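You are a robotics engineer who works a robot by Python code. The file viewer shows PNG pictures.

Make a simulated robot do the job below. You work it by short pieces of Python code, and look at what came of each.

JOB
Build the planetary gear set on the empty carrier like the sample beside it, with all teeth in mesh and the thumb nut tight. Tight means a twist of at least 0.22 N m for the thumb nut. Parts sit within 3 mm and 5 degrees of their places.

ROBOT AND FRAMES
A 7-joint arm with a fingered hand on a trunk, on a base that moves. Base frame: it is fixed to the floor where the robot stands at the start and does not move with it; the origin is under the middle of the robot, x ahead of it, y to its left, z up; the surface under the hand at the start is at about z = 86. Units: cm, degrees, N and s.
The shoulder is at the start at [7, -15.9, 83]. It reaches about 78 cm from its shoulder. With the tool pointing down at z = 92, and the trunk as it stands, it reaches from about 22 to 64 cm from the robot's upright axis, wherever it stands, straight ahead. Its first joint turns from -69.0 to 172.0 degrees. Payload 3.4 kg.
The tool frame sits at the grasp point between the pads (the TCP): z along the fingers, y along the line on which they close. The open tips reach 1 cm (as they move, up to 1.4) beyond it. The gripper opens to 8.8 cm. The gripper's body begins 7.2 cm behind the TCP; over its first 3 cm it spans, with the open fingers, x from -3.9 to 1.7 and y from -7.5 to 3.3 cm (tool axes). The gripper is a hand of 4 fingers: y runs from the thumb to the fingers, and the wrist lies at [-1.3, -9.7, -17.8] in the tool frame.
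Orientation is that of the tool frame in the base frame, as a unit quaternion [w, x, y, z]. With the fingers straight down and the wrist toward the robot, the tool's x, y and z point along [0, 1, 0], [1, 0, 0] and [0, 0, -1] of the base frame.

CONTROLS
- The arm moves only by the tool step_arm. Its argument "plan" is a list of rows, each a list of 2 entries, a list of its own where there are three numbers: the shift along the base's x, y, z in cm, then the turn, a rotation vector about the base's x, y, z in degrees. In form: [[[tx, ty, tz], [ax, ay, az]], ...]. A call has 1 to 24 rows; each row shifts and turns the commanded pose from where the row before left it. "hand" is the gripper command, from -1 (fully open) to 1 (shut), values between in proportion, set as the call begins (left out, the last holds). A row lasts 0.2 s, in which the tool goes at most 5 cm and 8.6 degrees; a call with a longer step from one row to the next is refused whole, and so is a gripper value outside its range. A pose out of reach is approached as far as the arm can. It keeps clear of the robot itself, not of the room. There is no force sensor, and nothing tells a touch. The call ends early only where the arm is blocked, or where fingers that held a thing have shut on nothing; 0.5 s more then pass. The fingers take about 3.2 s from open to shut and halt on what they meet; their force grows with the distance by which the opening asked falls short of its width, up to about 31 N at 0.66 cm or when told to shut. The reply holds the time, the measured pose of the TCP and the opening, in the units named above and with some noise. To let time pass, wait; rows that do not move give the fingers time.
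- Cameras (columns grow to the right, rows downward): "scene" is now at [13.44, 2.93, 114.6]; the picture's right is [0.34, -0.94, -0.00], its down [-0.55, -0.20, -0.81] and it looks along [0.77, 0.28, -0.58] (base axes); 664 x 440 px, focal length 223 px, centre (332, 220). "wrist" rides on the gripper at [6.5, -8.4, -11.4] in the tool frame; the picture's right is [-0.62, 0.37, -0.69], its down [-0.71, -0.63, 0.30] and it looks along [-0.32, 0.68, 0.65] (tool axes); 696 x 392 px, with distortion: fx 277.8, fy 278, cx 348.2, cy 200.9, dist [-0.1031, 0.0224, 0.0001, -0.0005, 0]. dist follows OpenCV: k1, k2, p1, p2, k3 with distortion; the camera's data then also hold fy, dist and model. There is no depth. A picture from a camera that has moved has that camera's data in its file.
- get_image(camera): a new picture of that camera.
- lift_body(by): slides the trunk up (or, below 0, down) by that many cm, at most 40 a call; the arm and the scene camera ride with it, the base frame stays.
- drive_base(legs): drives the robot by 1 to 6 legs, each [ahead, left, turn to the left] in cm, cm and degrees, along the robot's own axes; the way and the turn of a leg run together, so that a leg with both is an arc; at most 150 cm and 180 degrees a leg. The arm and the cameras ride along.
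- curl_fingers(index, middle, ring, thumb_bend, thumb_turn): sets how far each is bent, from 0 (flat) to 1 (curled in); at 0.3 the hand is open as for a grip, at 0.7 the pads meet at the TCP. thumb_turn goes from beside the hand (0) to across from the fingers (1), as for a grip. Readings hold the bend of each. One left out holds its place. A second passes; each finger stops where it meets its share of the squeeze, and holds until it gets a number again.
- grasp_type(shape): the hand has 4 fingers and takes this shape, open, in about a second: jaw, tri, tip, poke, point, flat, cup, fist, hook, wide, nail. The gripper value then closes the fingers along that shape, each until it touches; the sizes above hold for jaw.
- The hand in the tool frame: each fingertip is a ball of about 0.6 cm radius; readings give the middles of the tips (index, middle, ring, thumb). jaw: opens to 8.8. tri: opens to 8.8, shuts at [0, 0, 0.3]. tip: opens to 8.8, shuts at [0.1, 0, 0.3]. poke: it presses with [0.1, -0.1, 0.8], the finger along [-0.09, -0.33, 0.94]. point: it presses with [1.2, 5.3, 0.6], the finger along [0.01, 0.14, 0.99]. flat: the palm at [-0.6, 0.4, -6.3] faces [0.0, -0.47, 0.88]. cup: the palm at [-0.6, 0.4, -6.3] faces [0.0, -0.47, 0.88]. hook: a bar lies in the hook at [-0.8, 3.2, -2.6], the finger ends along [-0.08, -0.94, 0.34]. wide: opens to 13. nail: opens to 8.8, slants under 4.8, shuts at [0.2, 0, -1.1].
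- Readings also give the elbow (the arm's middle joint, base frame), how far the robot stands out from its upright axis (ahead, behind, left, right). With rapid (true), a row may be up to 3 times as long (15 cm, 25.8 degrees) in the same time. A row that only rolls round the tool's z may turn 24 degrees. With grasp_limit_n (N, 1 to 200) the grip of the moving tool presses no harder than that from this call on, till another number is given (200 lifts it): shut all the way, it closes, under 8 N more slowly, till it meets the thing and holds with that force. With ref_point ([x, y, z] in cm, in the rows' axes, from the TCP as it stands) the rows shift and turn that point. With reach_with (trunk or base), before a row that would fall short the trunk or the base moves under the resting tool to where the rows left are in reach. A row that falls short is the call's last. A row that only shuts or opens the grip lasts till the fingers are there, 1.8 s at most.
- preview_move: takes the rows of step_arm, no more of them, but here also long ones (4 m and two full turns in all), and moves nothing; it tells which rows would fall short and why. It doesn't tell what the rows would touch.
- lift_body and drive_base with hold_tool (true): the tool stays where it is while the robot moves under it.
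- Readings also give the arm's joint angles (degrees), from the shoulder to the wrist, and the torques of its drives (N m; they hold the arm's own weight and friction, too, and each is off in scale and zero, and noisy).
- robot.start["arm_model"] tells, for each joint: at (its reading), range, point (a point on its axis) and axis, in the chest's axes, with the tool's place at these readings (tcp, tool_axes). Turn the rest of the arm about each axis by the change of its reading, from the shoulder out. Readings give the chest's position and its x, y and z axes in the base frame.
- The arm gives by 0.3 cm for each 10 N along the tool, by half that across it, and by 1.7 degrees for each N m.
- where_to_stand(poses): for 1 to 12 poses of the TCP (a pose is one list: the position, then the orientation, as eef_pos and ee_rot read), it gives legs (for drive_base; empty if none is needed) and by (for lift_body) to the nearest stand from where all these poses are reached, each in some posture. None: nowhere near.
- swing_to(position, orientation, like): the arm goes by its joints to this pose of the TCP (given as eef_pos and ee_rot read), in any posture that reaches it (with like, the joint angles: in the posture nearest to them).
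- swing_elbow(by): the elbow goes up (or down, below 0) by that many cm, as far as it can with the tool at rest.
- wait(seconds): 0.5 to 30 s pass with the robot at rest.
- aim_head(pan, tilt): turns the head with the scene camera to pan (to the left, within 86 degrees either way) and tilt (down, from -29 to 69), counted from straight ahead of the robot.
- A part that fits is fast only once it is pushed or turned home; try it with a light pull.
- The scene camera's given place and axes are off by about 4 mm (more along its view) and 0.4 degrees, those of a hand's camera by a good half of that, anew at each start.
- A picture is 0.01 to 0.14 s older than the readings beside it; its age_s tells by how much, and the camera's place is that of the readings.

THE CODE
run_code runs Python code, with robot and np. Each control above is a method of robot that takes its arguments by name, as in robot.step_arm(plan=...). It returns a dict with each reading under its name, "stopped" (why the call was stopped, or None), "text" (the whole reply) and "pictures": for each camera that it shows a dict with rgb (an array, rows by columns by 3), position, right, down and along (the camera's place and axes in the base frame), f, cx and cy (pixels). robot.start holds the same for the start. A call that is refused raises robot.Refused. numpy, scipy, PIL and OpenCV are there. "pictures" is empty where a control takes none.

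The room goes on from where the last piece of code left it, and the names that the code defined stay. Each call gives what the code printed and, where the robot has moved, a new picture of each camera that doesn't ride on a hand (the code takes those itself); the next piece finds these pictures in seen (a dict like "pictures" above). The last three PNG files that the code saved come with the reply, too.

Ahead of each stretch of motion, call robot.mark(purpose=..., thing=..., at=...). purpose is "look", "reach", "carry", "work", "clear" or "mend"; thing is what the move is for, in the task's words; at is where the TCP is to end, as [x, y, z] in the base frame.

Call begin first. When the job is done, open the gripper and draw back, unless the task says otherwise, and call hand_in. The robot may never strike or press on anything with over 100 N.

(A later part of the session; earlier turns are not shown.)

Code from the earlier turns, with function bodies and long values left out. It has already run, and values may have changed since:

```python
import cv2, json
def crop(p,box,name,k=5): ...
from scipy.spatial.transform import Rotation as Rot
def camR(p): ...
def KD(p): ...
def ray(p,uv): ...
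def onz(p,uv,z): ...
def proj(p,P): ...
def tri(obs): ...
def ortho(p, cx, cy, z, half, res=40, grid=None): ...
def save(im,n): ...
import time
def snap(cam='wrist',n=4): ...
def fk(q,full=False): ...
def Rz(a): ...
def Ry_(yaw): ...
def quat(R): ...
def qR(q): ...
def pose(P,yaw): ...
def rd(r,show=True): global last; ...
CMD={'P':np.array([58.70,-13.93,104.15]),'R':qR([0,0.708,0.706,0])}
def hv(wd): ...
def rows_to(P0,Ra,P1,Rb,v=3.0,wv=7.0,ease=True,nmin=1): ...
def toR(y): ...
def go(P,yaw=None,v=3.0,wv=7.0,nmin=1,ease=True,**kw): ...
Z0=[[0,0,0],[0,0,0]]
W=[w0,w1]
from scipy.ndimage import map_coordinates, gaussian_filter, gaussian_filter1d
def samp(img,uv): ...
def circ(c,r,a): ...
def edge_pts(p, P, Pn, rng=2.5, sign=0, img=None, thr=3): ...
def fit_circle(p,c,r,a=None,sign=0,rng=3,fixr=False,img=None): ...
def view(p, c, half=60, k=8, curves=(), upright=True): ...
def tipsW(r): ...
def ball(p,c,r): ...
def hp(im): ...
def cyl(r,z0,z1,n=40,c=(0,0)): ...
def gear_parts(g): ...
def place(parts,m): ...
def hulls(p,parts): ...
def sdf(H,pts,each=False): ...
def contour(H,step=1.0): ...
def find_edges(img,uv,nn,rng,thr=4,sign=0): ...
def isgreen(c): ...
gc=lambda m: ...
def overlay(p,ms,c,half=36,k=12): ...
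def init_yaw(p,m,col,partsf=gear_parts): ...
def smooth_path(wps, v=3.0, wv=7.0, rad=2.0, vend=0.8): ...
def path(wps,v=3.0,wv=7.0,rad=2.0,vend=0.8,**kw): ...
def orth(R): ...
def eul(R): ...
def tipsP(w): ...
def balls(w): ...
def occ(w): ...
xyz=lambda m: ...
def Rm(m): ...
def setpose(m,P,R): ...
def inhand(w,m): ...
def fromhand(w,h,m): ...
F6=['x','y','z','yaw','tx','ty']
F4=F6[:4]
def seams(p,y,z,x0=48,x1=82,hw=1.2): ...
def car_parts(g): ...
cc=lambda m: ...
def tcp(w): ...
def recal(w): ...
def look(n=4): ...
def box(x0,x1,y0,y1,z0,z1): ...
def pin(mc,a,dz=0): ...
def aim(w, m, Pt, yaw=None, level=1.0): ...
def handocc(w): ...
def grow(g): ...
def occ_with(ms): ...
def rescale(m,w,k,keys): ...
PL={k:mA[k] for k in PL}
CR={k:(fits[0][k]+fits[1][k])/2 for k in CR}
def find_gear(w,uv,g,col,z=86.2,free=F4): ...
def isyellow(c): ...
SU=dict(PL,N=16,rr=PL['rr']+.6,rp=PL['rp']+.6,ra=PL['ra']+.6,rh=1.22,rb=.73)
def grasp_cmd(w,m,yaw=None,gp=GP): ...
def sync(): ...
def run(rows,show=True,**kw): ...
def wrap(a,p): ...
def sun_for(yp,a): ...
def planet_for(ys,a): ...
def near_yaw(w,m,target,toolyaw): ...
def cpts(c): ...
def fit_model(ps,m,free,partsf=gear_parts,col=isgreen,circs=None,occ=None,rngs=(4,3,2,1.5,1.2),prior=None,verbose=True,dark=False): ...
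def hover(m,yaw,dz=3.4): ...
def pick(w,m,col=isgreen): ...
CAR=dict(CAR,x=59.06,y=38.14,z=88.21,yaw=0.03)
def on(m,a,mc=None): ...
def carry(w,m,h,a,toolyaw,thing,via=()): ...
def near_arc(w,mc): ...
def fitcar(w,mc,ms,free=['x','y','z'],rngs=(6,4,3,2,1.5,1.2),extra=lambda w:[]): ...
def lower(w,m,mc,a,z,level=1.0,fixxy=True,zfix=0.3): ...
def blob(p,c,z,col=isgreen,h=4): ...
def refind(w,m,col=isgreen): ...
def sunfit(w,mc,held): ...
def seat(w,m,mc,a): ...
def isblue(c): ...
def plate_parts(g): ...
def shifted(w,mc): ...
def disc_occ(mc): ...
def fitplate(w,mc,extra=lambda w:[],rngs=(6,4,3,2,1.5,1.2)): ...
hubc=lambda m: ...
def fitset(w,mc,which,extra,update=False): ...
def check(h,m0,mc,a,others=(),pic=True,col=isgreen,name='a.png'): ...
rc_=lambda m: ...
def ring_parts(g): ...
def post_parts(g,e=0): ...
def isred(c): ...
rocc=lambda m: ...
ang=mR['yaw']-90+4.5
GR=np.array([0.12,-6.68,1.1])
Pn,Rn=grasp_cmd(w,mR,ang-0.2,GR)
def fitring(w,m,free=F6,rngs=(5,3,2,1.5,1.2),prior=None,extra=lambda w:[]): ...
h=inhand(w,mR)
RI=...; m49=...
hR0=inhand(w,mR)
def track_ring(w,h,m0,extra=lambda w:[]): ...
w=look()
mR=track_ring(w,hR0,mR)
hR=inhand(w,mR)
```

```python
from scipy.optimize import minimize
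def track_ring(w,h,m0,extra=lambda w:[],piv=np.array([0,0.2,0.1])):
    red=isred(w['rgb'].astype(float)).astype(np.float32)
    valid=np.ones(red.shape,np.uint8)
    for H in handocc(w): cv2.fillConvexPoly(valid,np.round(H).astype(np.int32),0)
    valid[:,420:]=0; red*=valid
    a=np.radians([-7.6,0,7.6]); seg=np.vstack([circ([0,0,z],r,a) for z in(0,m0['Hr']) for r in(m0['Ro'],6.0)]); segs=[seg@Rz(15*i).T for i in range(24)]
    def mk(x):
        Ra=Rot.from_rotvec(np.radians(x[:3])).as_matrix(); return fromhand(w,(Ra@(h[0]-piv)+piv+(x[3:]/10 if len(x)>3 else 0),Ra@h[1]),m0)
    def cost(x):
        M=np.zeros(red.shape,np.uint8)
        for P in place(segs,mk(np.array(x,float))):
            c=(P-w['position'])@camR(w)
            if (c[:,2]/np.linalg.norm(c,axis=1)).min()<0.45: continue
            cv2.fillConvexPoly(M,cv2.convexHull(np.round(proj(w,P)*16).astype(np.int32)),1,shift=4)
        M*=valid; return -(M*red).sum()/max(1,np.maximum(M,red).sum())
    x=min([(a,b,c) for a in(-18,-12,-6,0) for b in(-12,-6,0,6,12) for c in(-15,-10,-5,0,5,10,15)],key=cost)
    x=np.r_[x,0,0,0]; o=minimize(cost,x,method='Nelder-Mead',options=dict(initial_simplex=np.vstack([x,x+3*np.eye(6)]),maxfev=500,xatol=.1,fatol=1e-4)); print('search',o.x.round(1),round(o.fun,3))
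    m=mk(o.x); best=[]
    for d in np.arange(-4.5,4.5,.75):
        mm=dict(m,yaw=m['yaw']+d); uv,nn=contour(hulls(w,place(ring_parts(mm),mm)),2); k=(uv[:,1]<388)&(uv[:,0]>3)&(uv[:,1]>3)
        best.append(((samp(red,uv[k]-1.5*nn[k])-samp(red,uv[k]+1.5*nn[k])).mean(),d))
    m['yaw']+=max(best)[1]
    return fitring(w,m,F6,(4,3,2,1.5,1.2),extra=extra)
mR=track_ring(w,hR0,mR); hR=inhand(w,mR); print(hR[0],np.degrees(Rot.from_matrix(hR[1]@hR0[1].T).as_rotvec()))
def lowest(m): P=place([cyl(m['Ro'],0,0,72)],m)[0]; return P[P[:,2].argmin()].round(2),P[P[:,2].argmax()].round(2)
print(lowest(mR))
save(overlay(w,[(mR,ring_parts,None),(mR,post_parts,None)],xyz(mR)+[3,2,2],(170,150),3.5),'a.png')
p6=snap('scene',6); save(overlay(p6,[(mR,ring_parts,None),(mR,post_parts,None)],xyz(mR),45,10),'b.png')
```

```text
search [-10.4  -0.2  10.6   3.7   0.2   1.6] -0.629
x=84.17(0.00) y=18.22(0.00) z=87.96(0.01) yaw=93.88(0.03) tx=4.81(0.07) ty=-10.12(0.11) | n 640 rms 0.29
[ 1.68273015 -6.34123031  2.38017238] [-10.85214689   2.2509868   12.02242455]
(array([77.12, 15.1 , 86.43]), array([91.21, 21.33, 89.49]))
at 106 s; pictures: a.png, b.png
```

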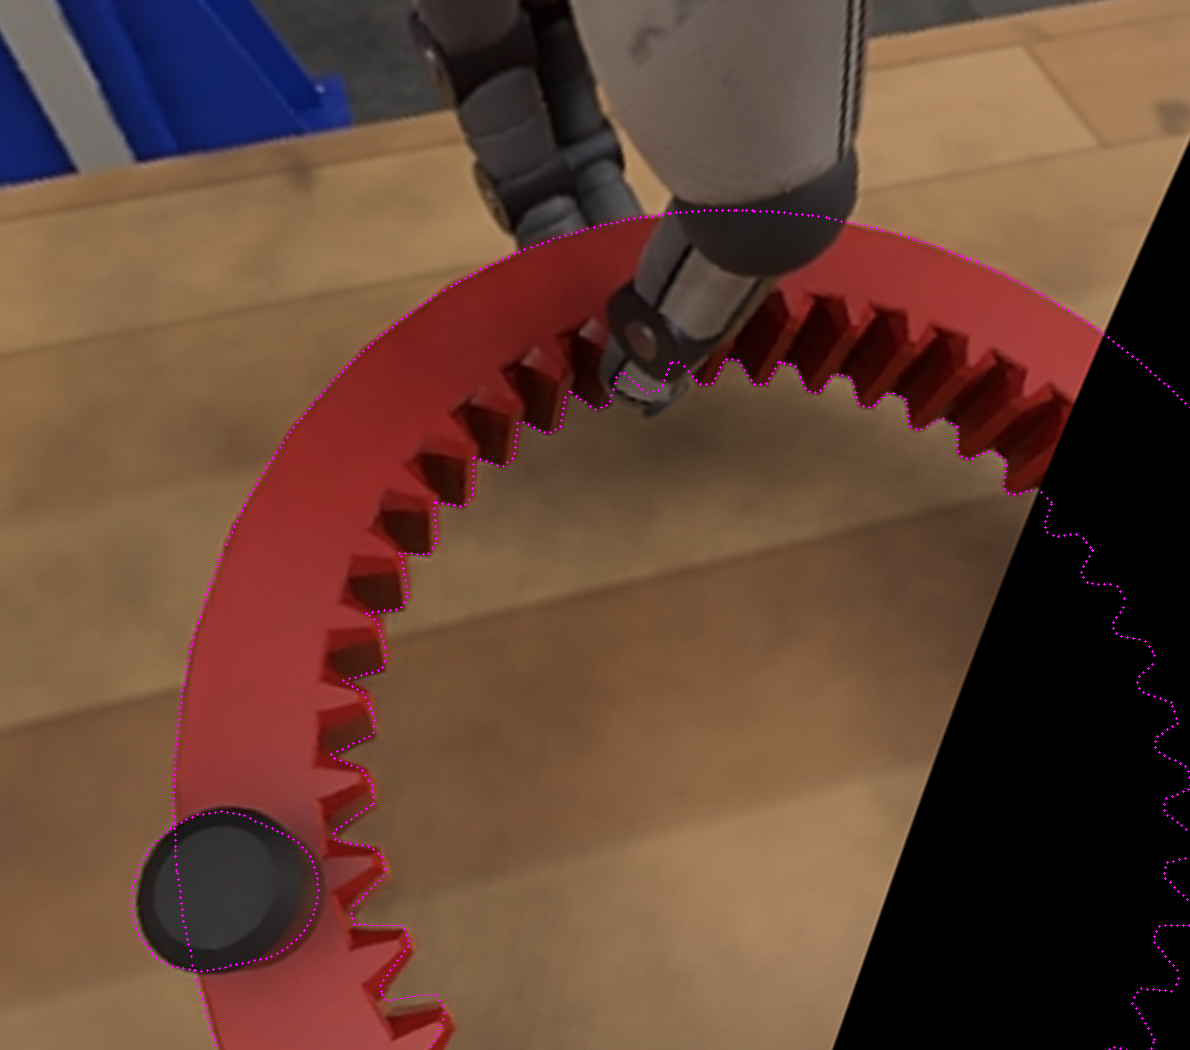

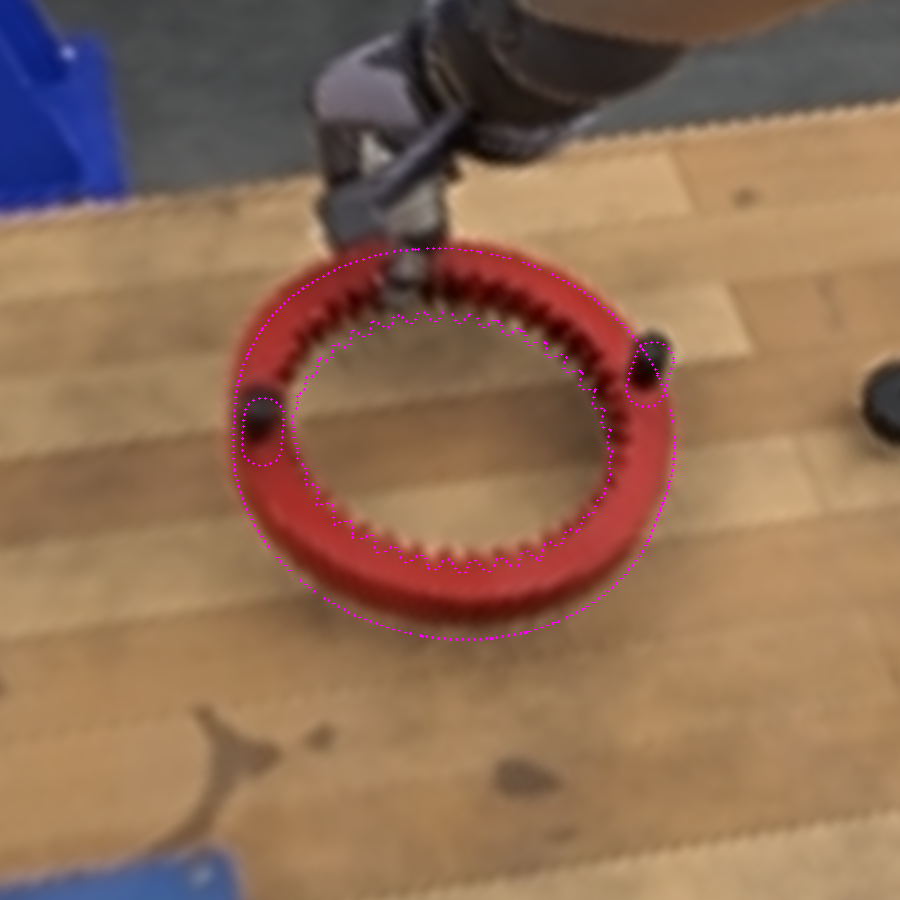

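```python
Pn,Rn=aim(w,mR,[82.5,18.5,89.3]); print(Pn,eul(Rn))
rows=smooth_path([(Pn,Rn)],v=1.0,wv=2.5,vend=.35)
t=robot.preview_move(plan=rows)['text'];print(len(rows),t[:200])
if t.startswith('every'):
    r=run(rows)
    w=look(); mR=track_ring(w,hR,mR); h2=inhand(w,mR); print(h2[0],np.degrees(Rot.from_matrix(h2[1]@hR[1].T).as_rotvec())); print(lowest(mR))
    save(overlay(w,[(mR,ring_parts,None),(mR,post_parts,None)],xyz(mR)+[3,2,2],(170,150),3.5),'a.png')
```

```text
[89.29235713 19.75523411 90.43108185] [22.21 10.11 -4.86]
7 every row is in reach
fingertips at the last pose, as now bent (base frame): [[90.0, 20.1, 90.2], [90.3, 19.1, 90.2], [90.6, 18.0, 96.0], [87.8, 19.4, 90.6]]
t 108.5 pos [89.13, 19.81, 90.57] yaw,ty,tx [22.22 10.05 -4.88] w 1.26 stop None elbow [60.38, 10.28, 126.98]
   q [127.1, 46.6, -3.5, 70.9, -28.8, -24.2, -5.0] tau [12.29, -5.32, 1.68, -5.02, -0.07, 0.32, 0.03]
   tips [[0.09, 0.98, 0.21], [-0.92, 1.04, 0.19], [-2.08, -0.45, -5.55], [0.23, -1.45, 0.19]] [0.68, 0.68, 1.0, 0.62, 1.0]
   err [-0.16  0.05  0.14] [-0.02 -0.06  0.01]
W 53 tcp [89.08 19.71 90.43] [22.18 10.04 -4.91]
search [ 1.4 -4.6 -2.2  0.5  0.4 -0.7] -0.73
x=82.30(0.00) y=18.36(0.00) z=89.54(0.01) yaw=96.96(0.02) tx=0.55(0.05) ty=2.10(0.07) | n 796 rms 0.25
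[ 1.28186162 -6.48769685  2.17069723] [ 1.53244833  0.62229138 -3.39778975]
(array([89.95, 16.59, 89.24]), array([74.66, 20.13, 89.84]))
at 108 s; pictures: scene, a.png
```

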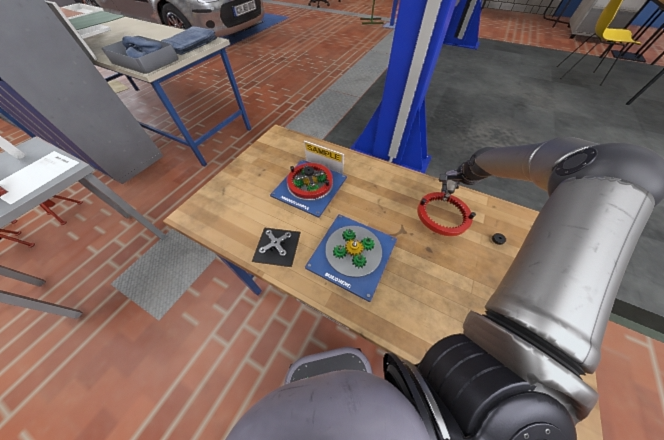

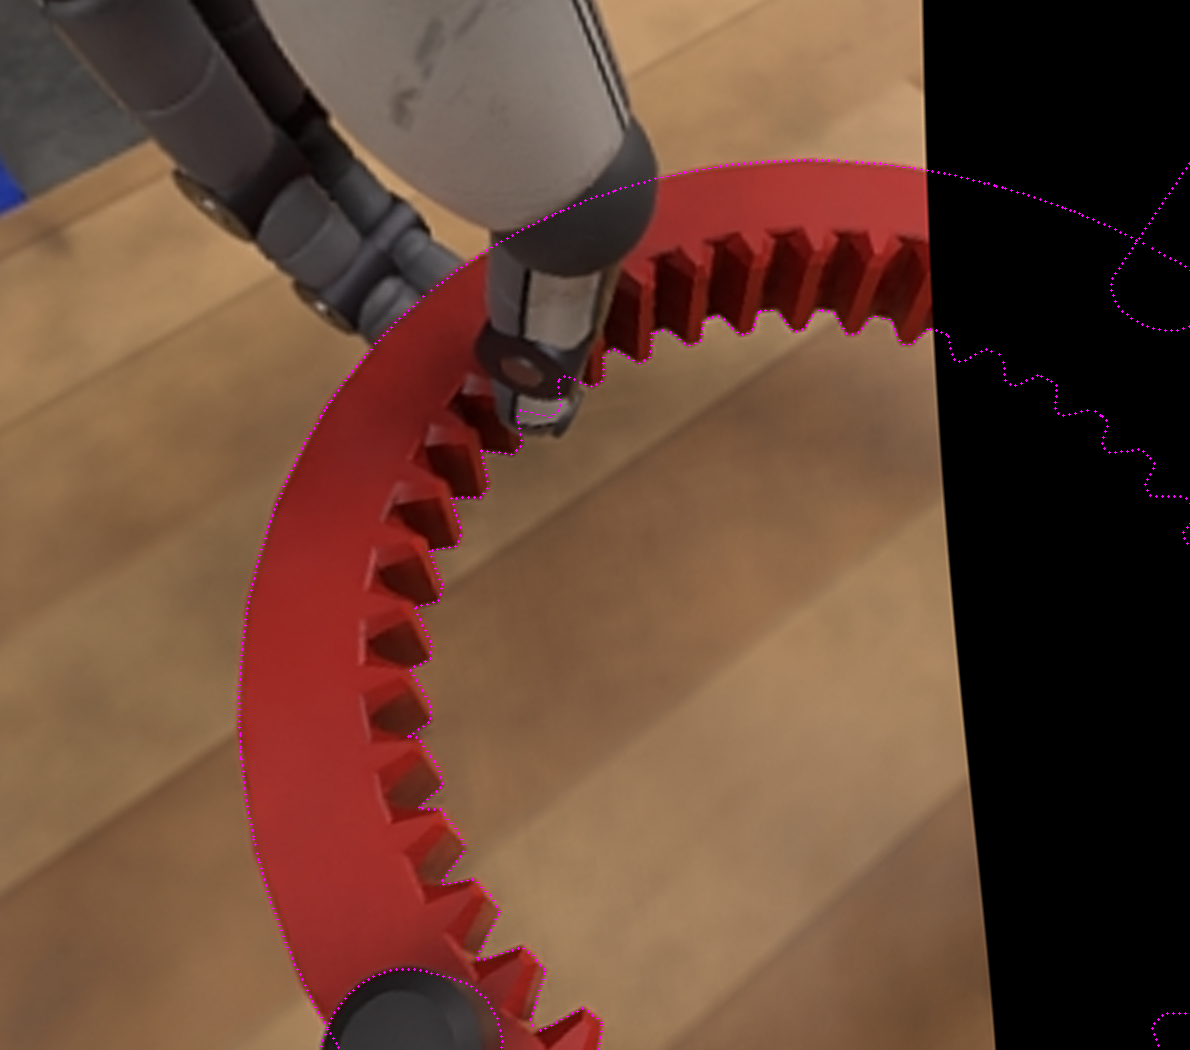

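```python
hR=h2
Pn,Rn=aim(w,mR,xyz(CAR)+[0,0,5.6],87.8); print(Pn,eul(Rn))
Rmid=Rot.from_rotvec(0.4*Rot.from_matrix(Rn@CMD['R'].T).as_rotvec()).as_matrix()@CMD['R']
rows=smooth_path([(np.r_[(CMD['P']+0.33*(Pn-CMD['P']))[:2],Pn[2]+1.2],Rmid),(Pn+[0.6,-0.5,1.2],Rn),(Pn,Rn)],v=2.2,wv=3,vend=.45,rad=3)
t=robot.preview_move(plan=rows[:23]+[[[0,0,-5.6],[0,0,0]]])['text'];print(len(rows),t[:300])
def ringlook(h,m,pic=True):
    w=look(); m=track_ring(w,h,m); h2=inhand(w,m); print('slip',(h2[0]-h[0]).round(2),np.degrees(Rot.from_matrix(h2[1]@h[1].T).as_rotvec()).round(1)); return w,m,h2
if t.startswith('every') and len(rows)<=24:
    r=run(rows)
    w,mR,hR=ringlook(hR,mR)
    save(overlay(w,[(mR,ring_parts,None),(mR,post_parts,None)],xyz(mR)+[3,2,0],(170,150),3.5),'a.png')
```

```text
[66.13987589 38.45250836 94.93837342] [12.79  8.77 -4.03]
19 every row is in reach
fingertips at the last pose, as now bent (base frame): [[67.0, 38.7, 89.1], [67.2, 37.7, 89.1], [67.0, 36.6, 95.0], [64.6, 38.3, 89.5]]
t 113.4 pos [66.08, 38.46, 95.03] yaw,ty,tx [12.96  8.82 -4.27] w 1.29 stop None elbow [43.75, 31.44, 138.71]
   q [145.6, -13.9, -7.2, 121.1, -9.1, -2.2, 40.6] tau [11.08, 0.81, -2.87, -3.62, 0.02, 0.35, 0.05]
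   tips [[0.09, 0.98, 0.21], [-0.92, 1.04, 0.19], [-2.08, -0.45, -5.55], [0.07, -1.43, 0.13]] [0.68, 0.68, 1.0, 0.62, 1.0]
   err [-0.06  0.01  0.09] [-0.22  0.07  0.16]
W 54 tcp [66.01 38.42 94.96] [12.75  8.79 -4.06]
search [-5.3 -6.3 -3.6  2.3 -1.2 -1.7] -0.773
x=59.19(0.00) y=37.64(0.00) z=93.80(0.01) yaw=91.36(0.02) tx=-1.00(0.05) ty=-0.16(0.09) | n 725 rms 0.24
slip [-0.51 -0.05  0.07] [-0.1 -1.6 -3.3]
at 113 s; pictures: scene, a.png
```

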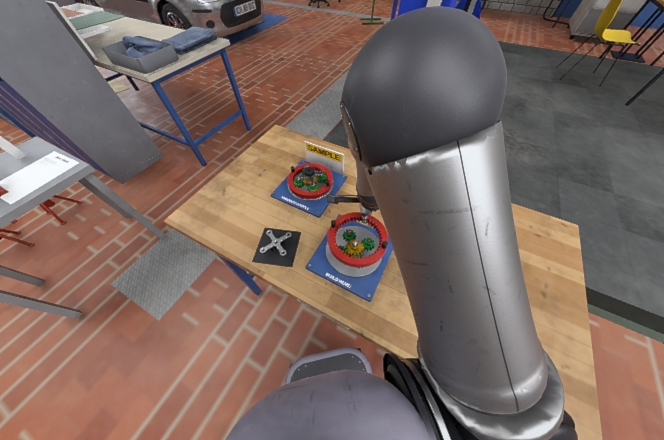

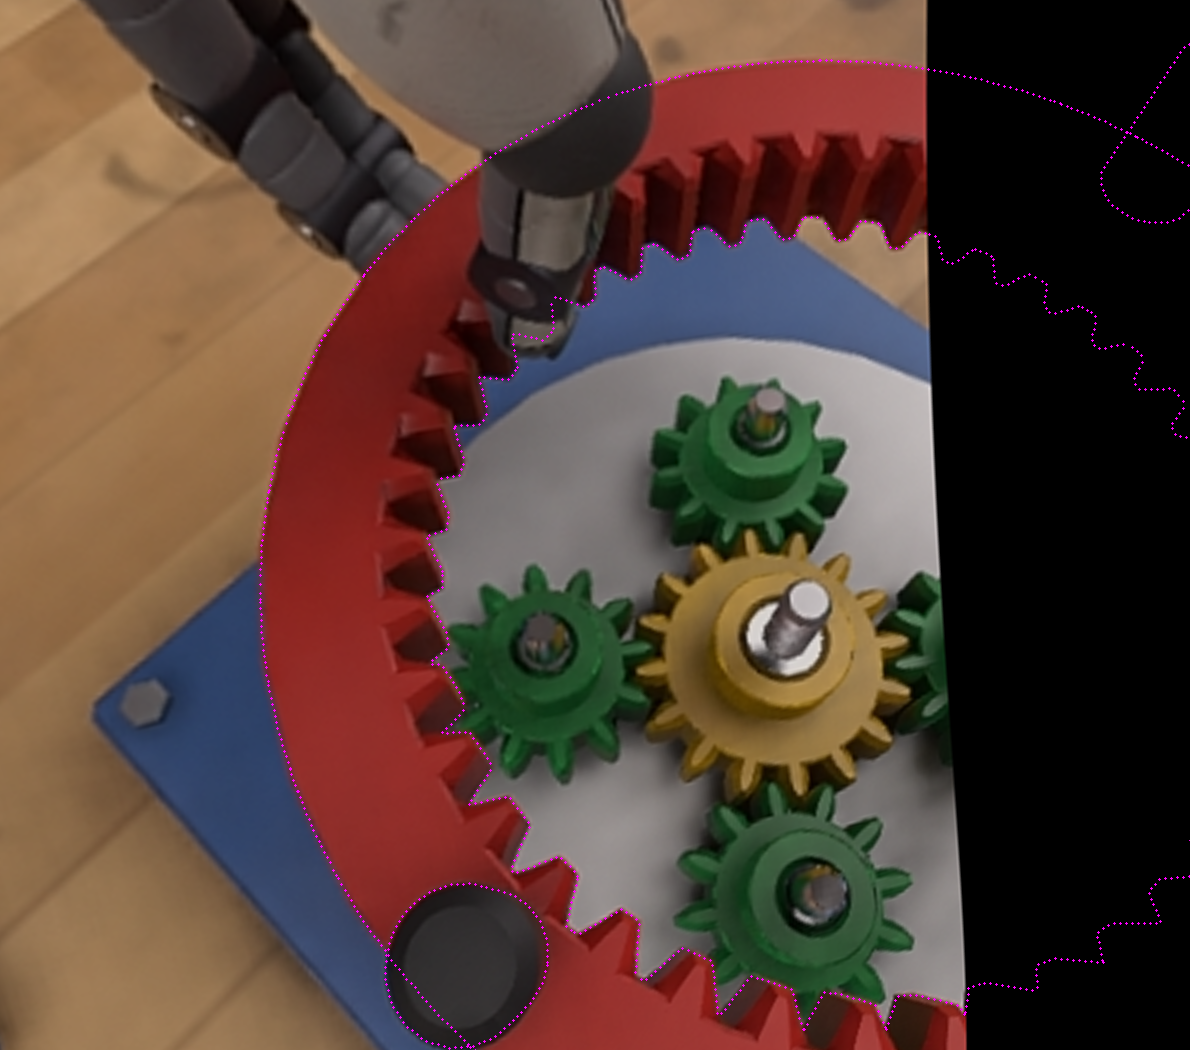

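```python
PLP=gear_parts(PL); SUP=gear_parts(SU)
def set_parts(g):
    out=[P@Rz(g['ys']).T for P in SUP]
    for a in(45,135,225,315):
        c=Rz(a)@[4.2,0,0]; R=Rz(g['y%d'%a]); out+=[P@R.T+c for P in PLP]
    return out
def isgy(c): return ((c[...,1]>1.2*c[...,0])&(c[...,1]>1.15*c[...,2]))|((c[...,1]>1.6*c[...,2])&(c[...,1]>0.6*c[...,0]))
setc=lambda m:[(PL['rh'],PL['H'],tuple((Rz(a)@[4.2,0,0])[:2])) for a in(45,135,225,315)]+[(CR['rs'],CR['hs']),(CR['Rd'],0)]
def ring_occ(w,m):
    a=np.radians([-7.8,0,7.8]); seg=np.vstack([circ([0,0,z],r,a) for z in(-.05,m['Hr']+.05) for r in(m['Ro']+.1,5.68)]); out=[]
    for P in place([seg@Rz(15*i).T for i in range(24)]+post_parts(m,.1),m):
        c=(P-w['position'])@camR(w)
        if (c[:,2]/np.linalg.norm(c,axis=1)).min()>0.4: out.append(P)
    return hulls(w,out)
def pins_occ(w,m): return hulls(w,place([cyl(.48,2.6,3.85,12,(Rz(a)@[4.2,0,0])[:2]) for a in(45,135,225,315)],m))
MS=dict(x=59.06,y=38.1,z=88.2,yaw=0.03,tx=0,ty=0,ys=49.6,y45=23,y135=23,y225=20.8,y315=24.3,Rd=CR['Rd'],Rp=4.2)
def fittrain(w,ms,extra,phases=True,rngs=(5,3,2,1.5,1.2)):
    oc=lambda w:handocc(w)+extra(w)+pins_occ(w,ms)+near_arc(w,ms)
    m=fit_model(w,ms,['x','y','z'],partsf=set_parts,col=isgy,circs=setc,occ=oc,rngs=rngs,verbose=not phases)
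    if phases:
        ph=['ys','y45','y135','y225','y315']; m=fit_model(w,m,['x','y','z']+ph,partsf=set_parts,col=isgy,circs=setc,occ=oc,rngs=(2,1.5,1.2),prior={k:2 for k in ph})
    return m
MS=fittrain(w,MS,lambda w:ring_occ(w,mR))
def ring_for(ms,near=88):
    v=[near+wrap(49.5+0.3*(ms['y%d'%a]+ms['yaw']-45)-near,9) for a in(45,135,225,315)]; return np.round(v,2),(max(v)+min(v))/2
print(ring_for(MS),xyz(mR)-xyz(MS))
save(overlay(w,[(MS,set_parts,setc)],xyz(MS)+[1,1,1.5],(110,110),5),'a.png')
```

```text
x=59.17(0.00) y=38.05(0.00) z=88.10(0.01) ys=50.25(0.10) y45=22.65(0.11) y135=22.67(0.08) y225=21.40(0.21) y315=24.28(0.20) | n 1170 rms 0.29
(array([87.8 , 87.81, 87.43, 88.29]), 87.86189947027583) [ 0.02914537 -0.40495065  5.70100957]
Traceback (most recent call last):
  File "code57", line 28, in <module>
    save(overlay(w,[(MS,set_parts,setc)],xyz(MS)+[1,1,1.5],(110,110),5),'a.png')
         ~~~~~~~^^^^^^^^^^^^^^^^^^^^^^^^^^^^^^^^^^^^^^^^^^^^^^^^^^^^^^^
  File "code9", line 85, in overlay
    for (r_,z_) in (cf(m) if cf else []):
        ^^^^^^^
ValueError: too many values to unpack (expected 2)
at 113 s; pictures: none, as the robot has not moved
```

```python
def overlay(p,ms,c,half=36,k=12):
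    q=view(p,c,half,k)
    for m,pf,cf in ms:
        uv,_=contour(hulls(q,place(pf(m),m)),6)
        for u in uv: cv2.circle(q['rgb'],(int(round(u[0])),int(round(u[1]))),1,(255,0,255),-1)
        for cd in (cf(m) if cf else []):
            for u in proj(q,place([cpts(cd)],m)[0]): cv2.circle(q['rgb'],(int(round(u[0])),int(round(u[1]))),1,(0,255,255),-1)
    return q['rgb']
yr=ring_for(MS)[1]
Pn,Rn=aim(w,mR,xyz(MS)+[0,0,2.25],yr); print(Pn,eul(Rn))
r=path([(Pn+[0,0,2.0],Rn),(Pn,Rn)],v=.6,wv=1.5,vend=.25,rad=.6)
def ringcheck(phases=True):
    global w,mR,hR,MS
    w,mR,hR=ringlook(hR,mR)
    MS=fittrain(w,MS,lambda w:ring_occ(w,mR),phases)
    print('want',ring_for(MS),'off',(xyz(mR)-xyz(MS)).round(3),'height at planets',[round(float((xyz(mR)+Rm(dict(mR,yaw=0))@Rz(a)@[6,0,0])[2]-MS['z']),2) for a in(45,135,225,315)])
    save(overlay(w,[(mR,ring_parts,None),(MS,set_parts,setc)],xyz(MS)+[2.5,2,2],(140,140),4),'a.png')
ringcheck()
```

```text
[66.14748129 38.42010866 91.4818357 ] [ 9.27  9.09 -2.48]
t 115.3 pos [66.13, 38.32, 91.69] yaw,ty,tx [ 9.33  9.24 -2.55] w 1.19 stop None elbow [45.12, 33.5, 136.22]
   q [138.8, -16.0, -8.5, 119.8, -5.8, 2.3, 43.5] tau [11.43, 0.83, -2.54, -4.05, 0.06, 0.25, 0.05]
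   tips [[0.24, 0.91, 0.17], [-0.59, 0.94, 0.18], [-2.08, -0.45, -5.55], [0.25, -1.45, 0.22]] [0.69, 0.68, 1.0, 0.62, 0.99]
   err [-0.02 -0.1   0.21] [-0.06  0.15  0.05]
W 55 tcp [65.97 38.32 91.7 ] [ 9.21  9.21 -2.6 ]
search [-5.9 -4.7 10.2 -1.8 -1.3  0.9] -0.809
x=59.26(0.00) y=38.72(0.00) z=89.86(0.01) yaw=82.15(0.04) tx=-4.60(0.10) ty=-4.13(0.26) | n 458 rms 0.34
slip [0.72 0.36 0.64] [-3.6 -3.9  6.5]
x=59.12(0.00) y=37.99(0.00) z=88.25(0.01) ys=49.89(0.09) y45=22.50(0.09) y135=22.86(0.10) y225=21.40(2.00) y315=23.32(0.21) | n 1001 rms 0.32
want (array([87.76, 87.87, 87.43, 88.01]), 87.71809215542397) off [0.138 0.728 1.61 ] height at planets [1.58, 0.97, 1.64, 2.26]
at 115 s; pictures: scene, a.png
```

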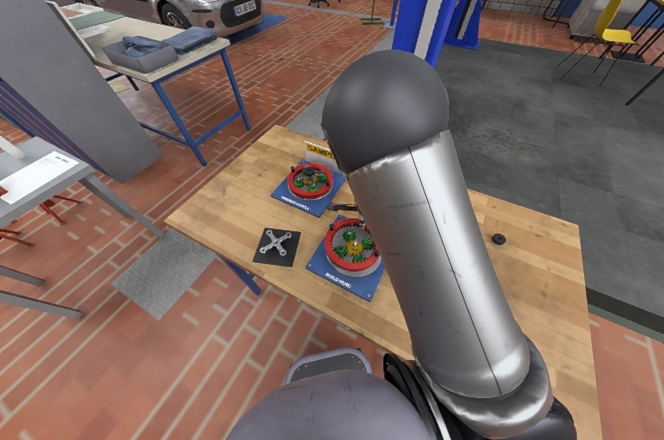

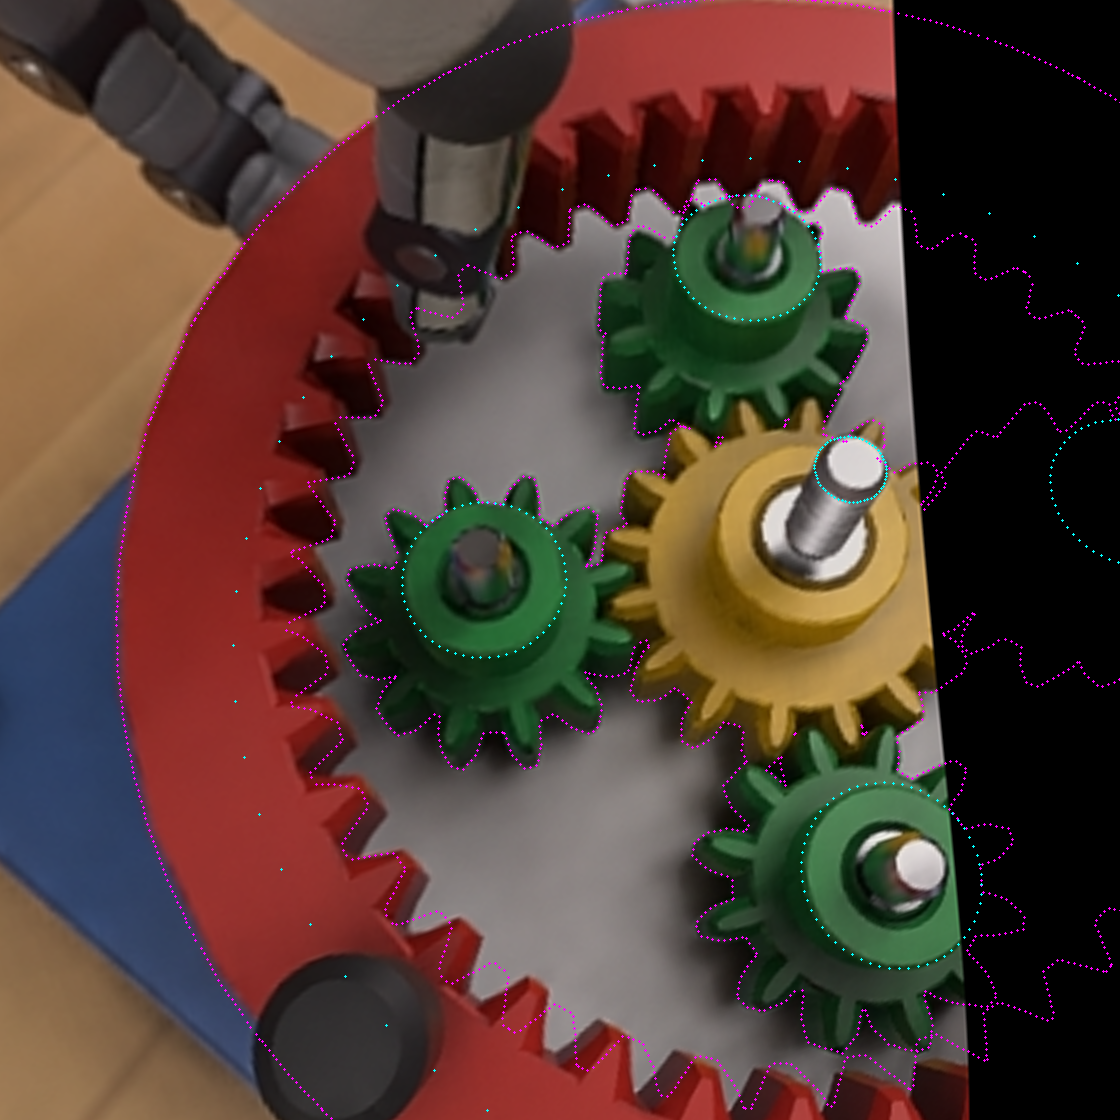

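```python
def isred(c): return (c[...,0]>1.65*c[...,1])&(c[...,0]>1.65*c[...,2])&(c[...,1]-c[...,2]<0.11*c[...,0]+5)
_tr=track_ring
def track_ring(w,h,m0,**k):
    m=_tr(w,h,m0,**k)
    for i in range(3):
        if m['_rms']<0.27: break
        m=fitring(w,m,F6,(7,5,4,3,2,1.5,1.2))
    return m
mR=track_ring(w,hR,mR); hR=inhand(w,mR); print(hR[0])
MS=fittrain(w,MS,lambda w:ring_occ(w,mR))
print('want',ring_for(MS),'off',(xyz(mR)-xyz(MS)).round(3),'height at planets',[round(float((xyz(mR)+Rm(dict(mR,yaw=0))@Rz(a)@[6,0,0])[2]-MS['z']),2) for a in(45,135,225,315)])
save(overlay(w,[(mR,ring_parts,None),(mR,post_parts,None),(MS,set_parts,setc)],xyz(MS)+[2.5,2,2],(140,140),4),'a.png')
p7=snap('scene',6); save(view(p7,xyz(mR),45,10)['rgb'],'b.png')
```

```text
search [ 0.6 -4.6  2.6  0.5  0.2  1.7] -0.831
x=59.30(0.00) y=38.76(0.00) z=89.67(0.01) yaw=81.88(0.04) tx=-6.17(0.10) ty=-6.46(0.26) | n 435 rms 0.36
x=59.20(0.00) y=38.69(0.00) z=89.92(0.01) yaw=80.35(0.05) tx=-3.50(0.10) ty=-4.91(0.23) | n 457 rms 0.33
x=59.20(0.00) y=38.69(0.00) z=89.92(0.01) yaw=80.39(0.05) tx=-3.52(0.10) ty=-4.89(0.22) | n 445 rms 0.33
x=59.21(0.00) y=38.69(0.00) z=89.92(0.01) yaw=80.36(0.05) tx=-3.56(0.10) ty=-4.80(0.24) | n 445 rms 0.33
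[ 1.46889074 -6.24205922  2.8276264 ]
x=59.12(0.00) y=38.00(0.00) z=88.26(0.01) ys=49.87(0.09) y45=22.49(0.09) y135=22.79(0.09) y225=21.40(2.00) y315=23.28(0.21) | n 1001 rms 0.32
want (array([87.76, 87.85, 87.43, 87.99]), 87.7115104651254) off [0.086 0.697 1.658] height at planets [1.75, 1.04, 1.57, 2.28]
at 115 s; pictures: a.png, b.png
```

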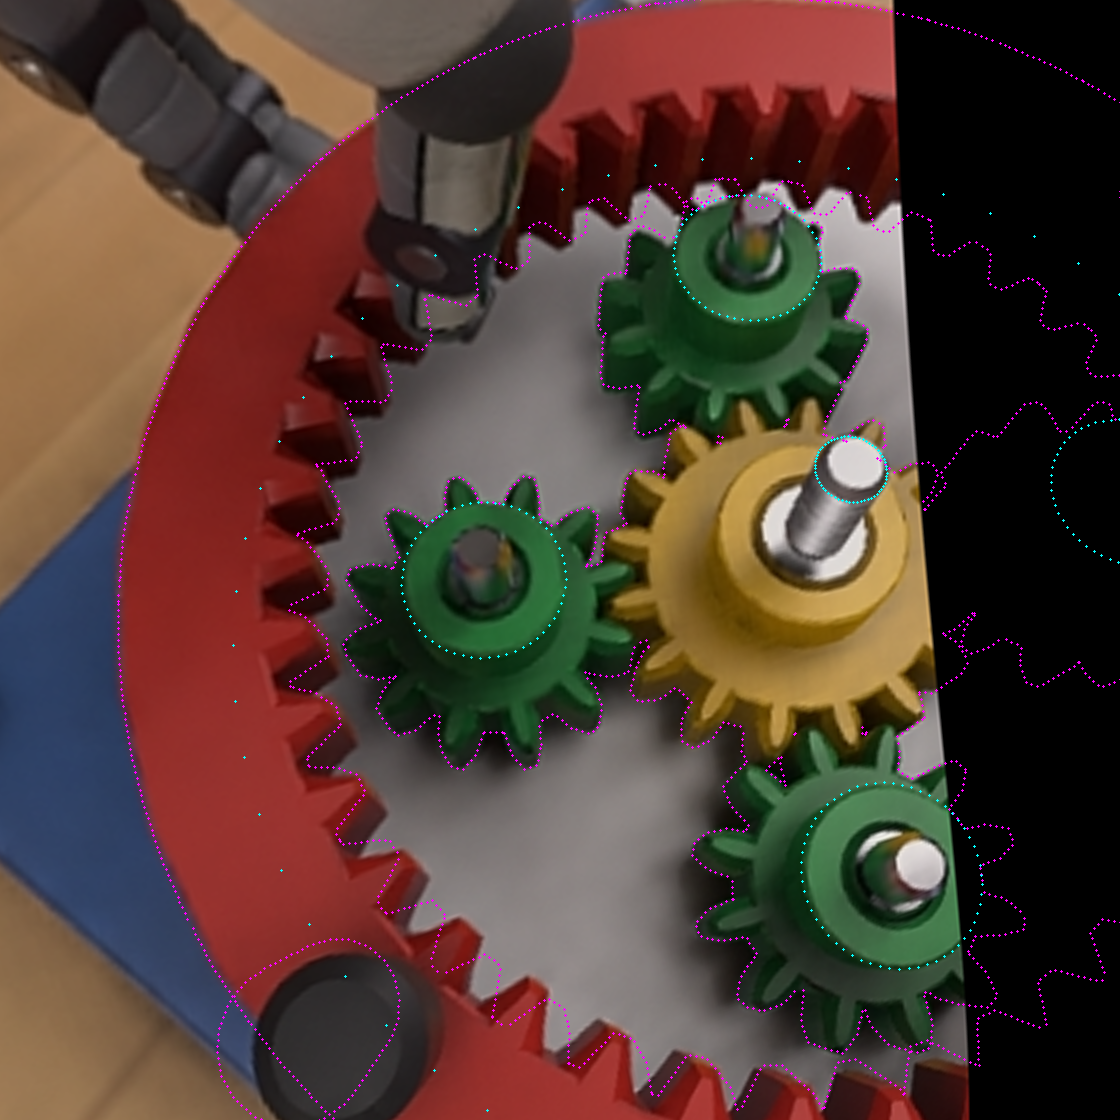

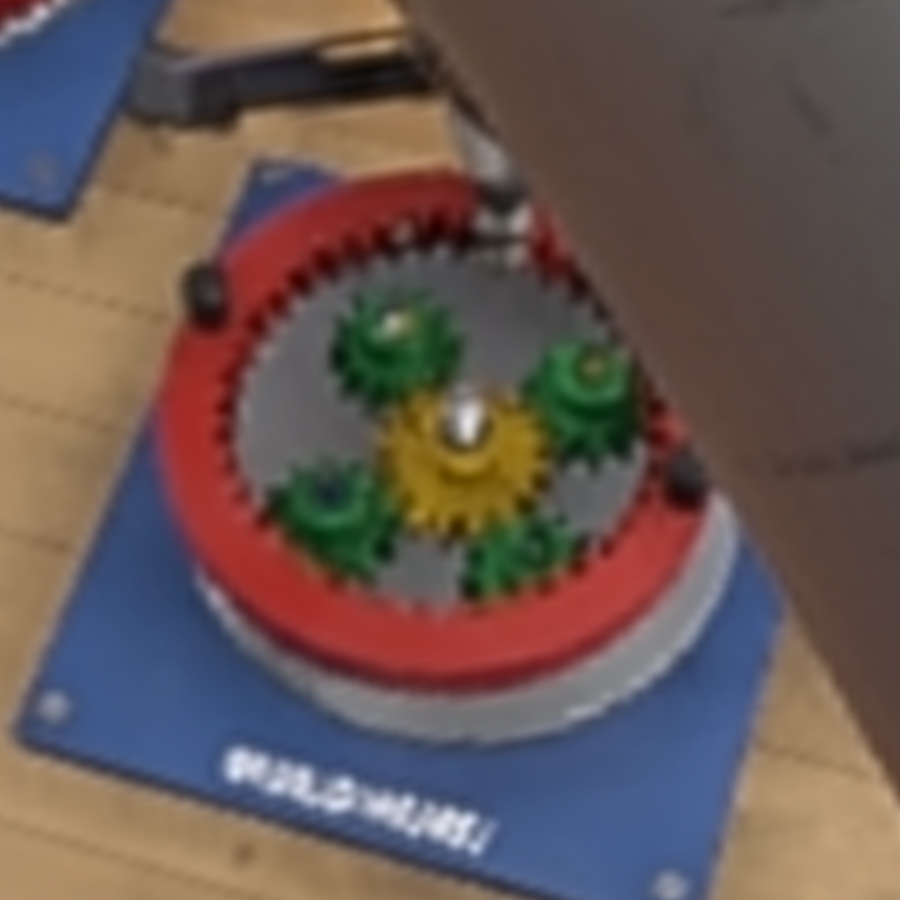

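```python
hL=inhand(W[54],dict(mR,x=59.19,y=37.64,z=93.80,yaw=91.36,tx=-1.0,ty=-0.16))
def ring_score(w,m,red):
    uv,nn=contour(hulls(w,place(ring_parts(m),m)),2); k=(uv[:,1]<388)&(uv[:,0]>3)&(uv[:,1]>3)&(sdf(rocc(m)(w),uv)>0)
    return (samp(red,uv[k]-1.5*nn[k])-samp(red,uv[k]+1.5*nn[k])).mean()
def track_ring(w,h,m0,extra=lambda w:[],top=3):
    red=gaussian_filter(isred(w['rgb'].astype(float)).astype(float),1.0); redb=gaussian_filter(red,2.0); piv=np.array([0.2,-0.3,0.1]); C=[]
    ax=h[1][:,2]
    for a in np.arange(-9,9.1,1.0):
        for dx in(-.25,0,.25):
            Ra=Rot.from_rotvec(np.radians(a)*ax).as_matrix(); m=fromhand(w,(Ra@(h[0]-piv)+piv+[dx,0,0],Ra@h[1]),m0); C.append((ring_score(w,m,redb),a,dx,m))
    C.sort(key=lambda c:-c[0]); out=[]
    for sc,a,dx,m in C[:top]:
        m=fitring(w,m,F4,(6,4)); m=fitring(w,m,F6,(4,3,2,1.5,1.2),extra=extra); s2=ring_score(w,m,red); print('  start',a,dx,round(sc,2),'->',round(s2,3)); out.append((s2,m))
        if m['_rms']<0.265 and m['_n']>550: break
    return max(out,key=lambda o:o[0])[1]
t0=time.time(); mR=track_ring(w,hL,mR); hR=inhand(w,mR); print(hR[0],time.time()-t0)
print('want',ring_for(MS),'off',(xyz(mR)-xyz(MS)).round(3),'height at planets',[round(float((xyz(mR)+Rm(dict(mR,yaw=0))@Rz(a)@[6,0,0])[2]-MS['z']),2) for a in(45,135,225,315)])
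save(overlay(w,[(mR,ring_parts,None),(mR,post_parts,None),(MS,set_parts,setc)],xyz(MS)+[2.5,2,2],(140,140),4),'a.png')
```

```text
x=59.06(0.00) y=38.55(0.00) z=90.49(0.00) yaw=84.68(0.02) | n 877 rms 0.58
x=59.06(0.00) y=38.56(0.00) z=90.43(0.00) yaw=84.59(0.02) tx=0.88(0.04) ty=-1.15(0.07) | n 888 rms 0.24
  start -3.0 0.25 0.39 -> 0.713
[ 1.3521213  -6.49098728  2.35787972] 15.414954900741577
want (array([87.76, 87.85, 87.43, 87.99]), 87.7115104651254) off [-0.062  0.565  2.165] height at planets [2.31, 2.14, 2.01, 2.18]
at 115 s; pictures: a.png
```

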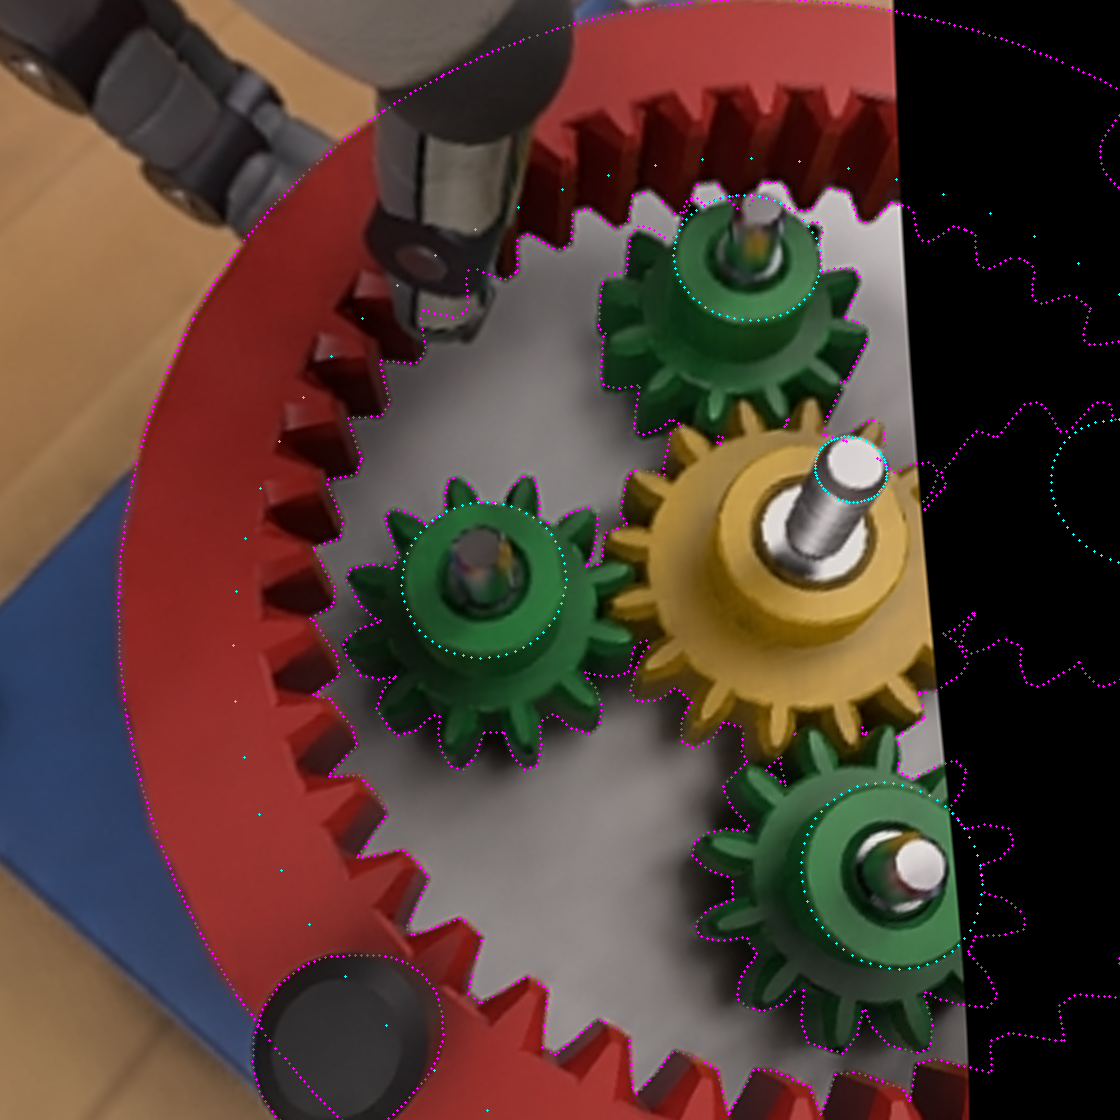

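```python
for i in range(2):
    rd(robot.wait(seconds=0.5))
    w,mR,hR=ringlook(hR,mR); print(hR[0])
```

```text
t 115.8 pos [66.13, 38.33, 91.65] yaw,ty,tx [ 9.33  9.24 -2.55] w 1.19 stop None elbow [44.86, 33.58, 136.06]
   q [138.7, -16.0, -8.5, 119.8, -5.8, 2.3, 43.5] tau [11.44, 1.47, -2.75, -3.35, 0.0, 0.3, 0.02]
   tips [[0.24, 0.91, 0.17], [-0.59, 0.94, 0.18], [-2.08, -0.45, -5.55], [0.25, -1.45, 0.22]] [0.69, 0.68, 1.0, 0.62, 0.99]
W 56 tcp [65.96 38.34 91.66] [ 9.22  9.23 -2.62]
x=59.04(0.00) y=38.58(0.00) z=90.39(0.00) yaw=84.60(0.02) | n 876 rms 0.40
x=59.04(0.00) y=38.57(0.00) z=90.39(0.00) yaw=84.62(0.02) tx=0.83(0.04) ty=-1.10(0.07) | n 881 rms 0.24
  start 0.0 0 0.42 -> 0.708
slip [-0. -0. -0.] [ 0. -0. -0.]
[ 1.34881293 -6.49287304  2.3553467 ]
t 116.3 pos [66.12, 38.33, 91.65] yaw,ty,tx [ 9.33  9.24 -2.55] w 1.19 stop None elbow [44.86, 33.58, 136.06]
   q [138.8, -16.0, -8.5, 119.8, -5.8, 2.3, 43.5] tau [11.9, 1.95, -2.58, -3.82, -0.04, 0.24, 0.01]
   tips [[0.24, 0.91, 0.17], [-0.59, 0.94, 0.18], [-2.08, -0.45, -5.55], [0.25, -1.45, 0.22]] [0.69, 0.68, 1.0, 0.62, 0.99]
W 57 tcp [65.96 38.34 91.67] [ 9.22  9.23 -2.63]
x=59.04(0.00) y=38.57(0.00) z=90.41(0.00) yaw=84.61(0.02) | n 874 rms 0.40
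x=59.04(0.00) y=38.57(0.00) z=90.40(0.00) yaw=84.62(0.02) tx=0.81(0.04) ty=-1.09(0.07) | n 888 rms 0.23
  start 0.0 0 0.42 -> 0.71
slip [-0. -0. -0.] [ 0. -0. -0.]
[ 1.34659272 -6.49310243  2.35456457]
at 116 s; pictures: scene
```

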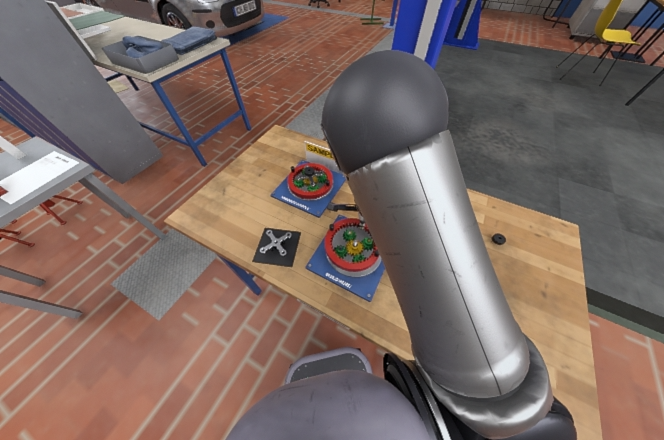

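```python
MS=fittrain(w,MS,lambda w:ring_occ(w,mR),False)
Pn,Rn=aim(w,mR,xyz(MS)+[0,0,1.9],87.8); print(Pn-CMD['P'],eul(Rn))
r=path([(Pn,Rn)],v=.2,wv=.7,vend=.1)
ringcheck()
```

```text
x=59.12(0.00) y=37.99(0.00) z=88.27(0.01) | n 1010 rms 0.32
[ 0.10564712 -0.17409856 -0.35977874] [12.54  9.98 -3.86]
t 118.1 pos [66.28, 38.22, 91.33] yaw,ty,tx [12.74  9.93 -3.98] w 1.19 stop None elbow [45.82, 32.85, 136.33]
   q [138.2, -13.8, -8.4, 119.1, -8.3, 2.2, 41.0] tau [11.41, 1.05, -2.22, -3.81, 0.03, 0.22, 0.04]
   tips [[0.24, 0.91, 0.17], [-0.59, 0.94, 0.18], [-2.08, -0.45, -5.55], [0.25, -1.45, 0.22]] [0.69, 0.67, 1.0, 0.62, 1.0]
   err [ 0.03 -0.03  0.21] [-0.08 -0.04  0.2 ]
W 58 tcp [66.17 38.14 91.21] [12.72  9.93 -4.04]
x=59.25(0.00) y=37.71(0.00) z=90.09(0.00) yaw=89.67(0.02) | n 820 rms 0.43
x=59.25(0.00) y=37.70(0.00) z=90.11(0.01) yaw=89.68(0.02) tx=0.19(0.05) ty=0.43(0.08) | n 869 rms 0.25
  start 2.0 0 0.39 -> 0.687
slip [-0.24 -0.05 -0.05] [ 0.5 -0.  -1.7]
x=59.21(0.00) y=37.99(0.00) z=88.07(0.01) ys=50.10(0.09) y45=22.98(0.10) y135=22.22(0.11) y225=21.40(2.00) y315=24.23(0.17) | n 1097 rms 0.32
want (array([87.9 , 87.67, 87.43, 88.28]), 87.85410452443894) off [ 0.036 -0.282  2.042] height at planets [2.02, 2.09, 2.06, 2.0]
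at 118 s; pictures: scene, a.png
```

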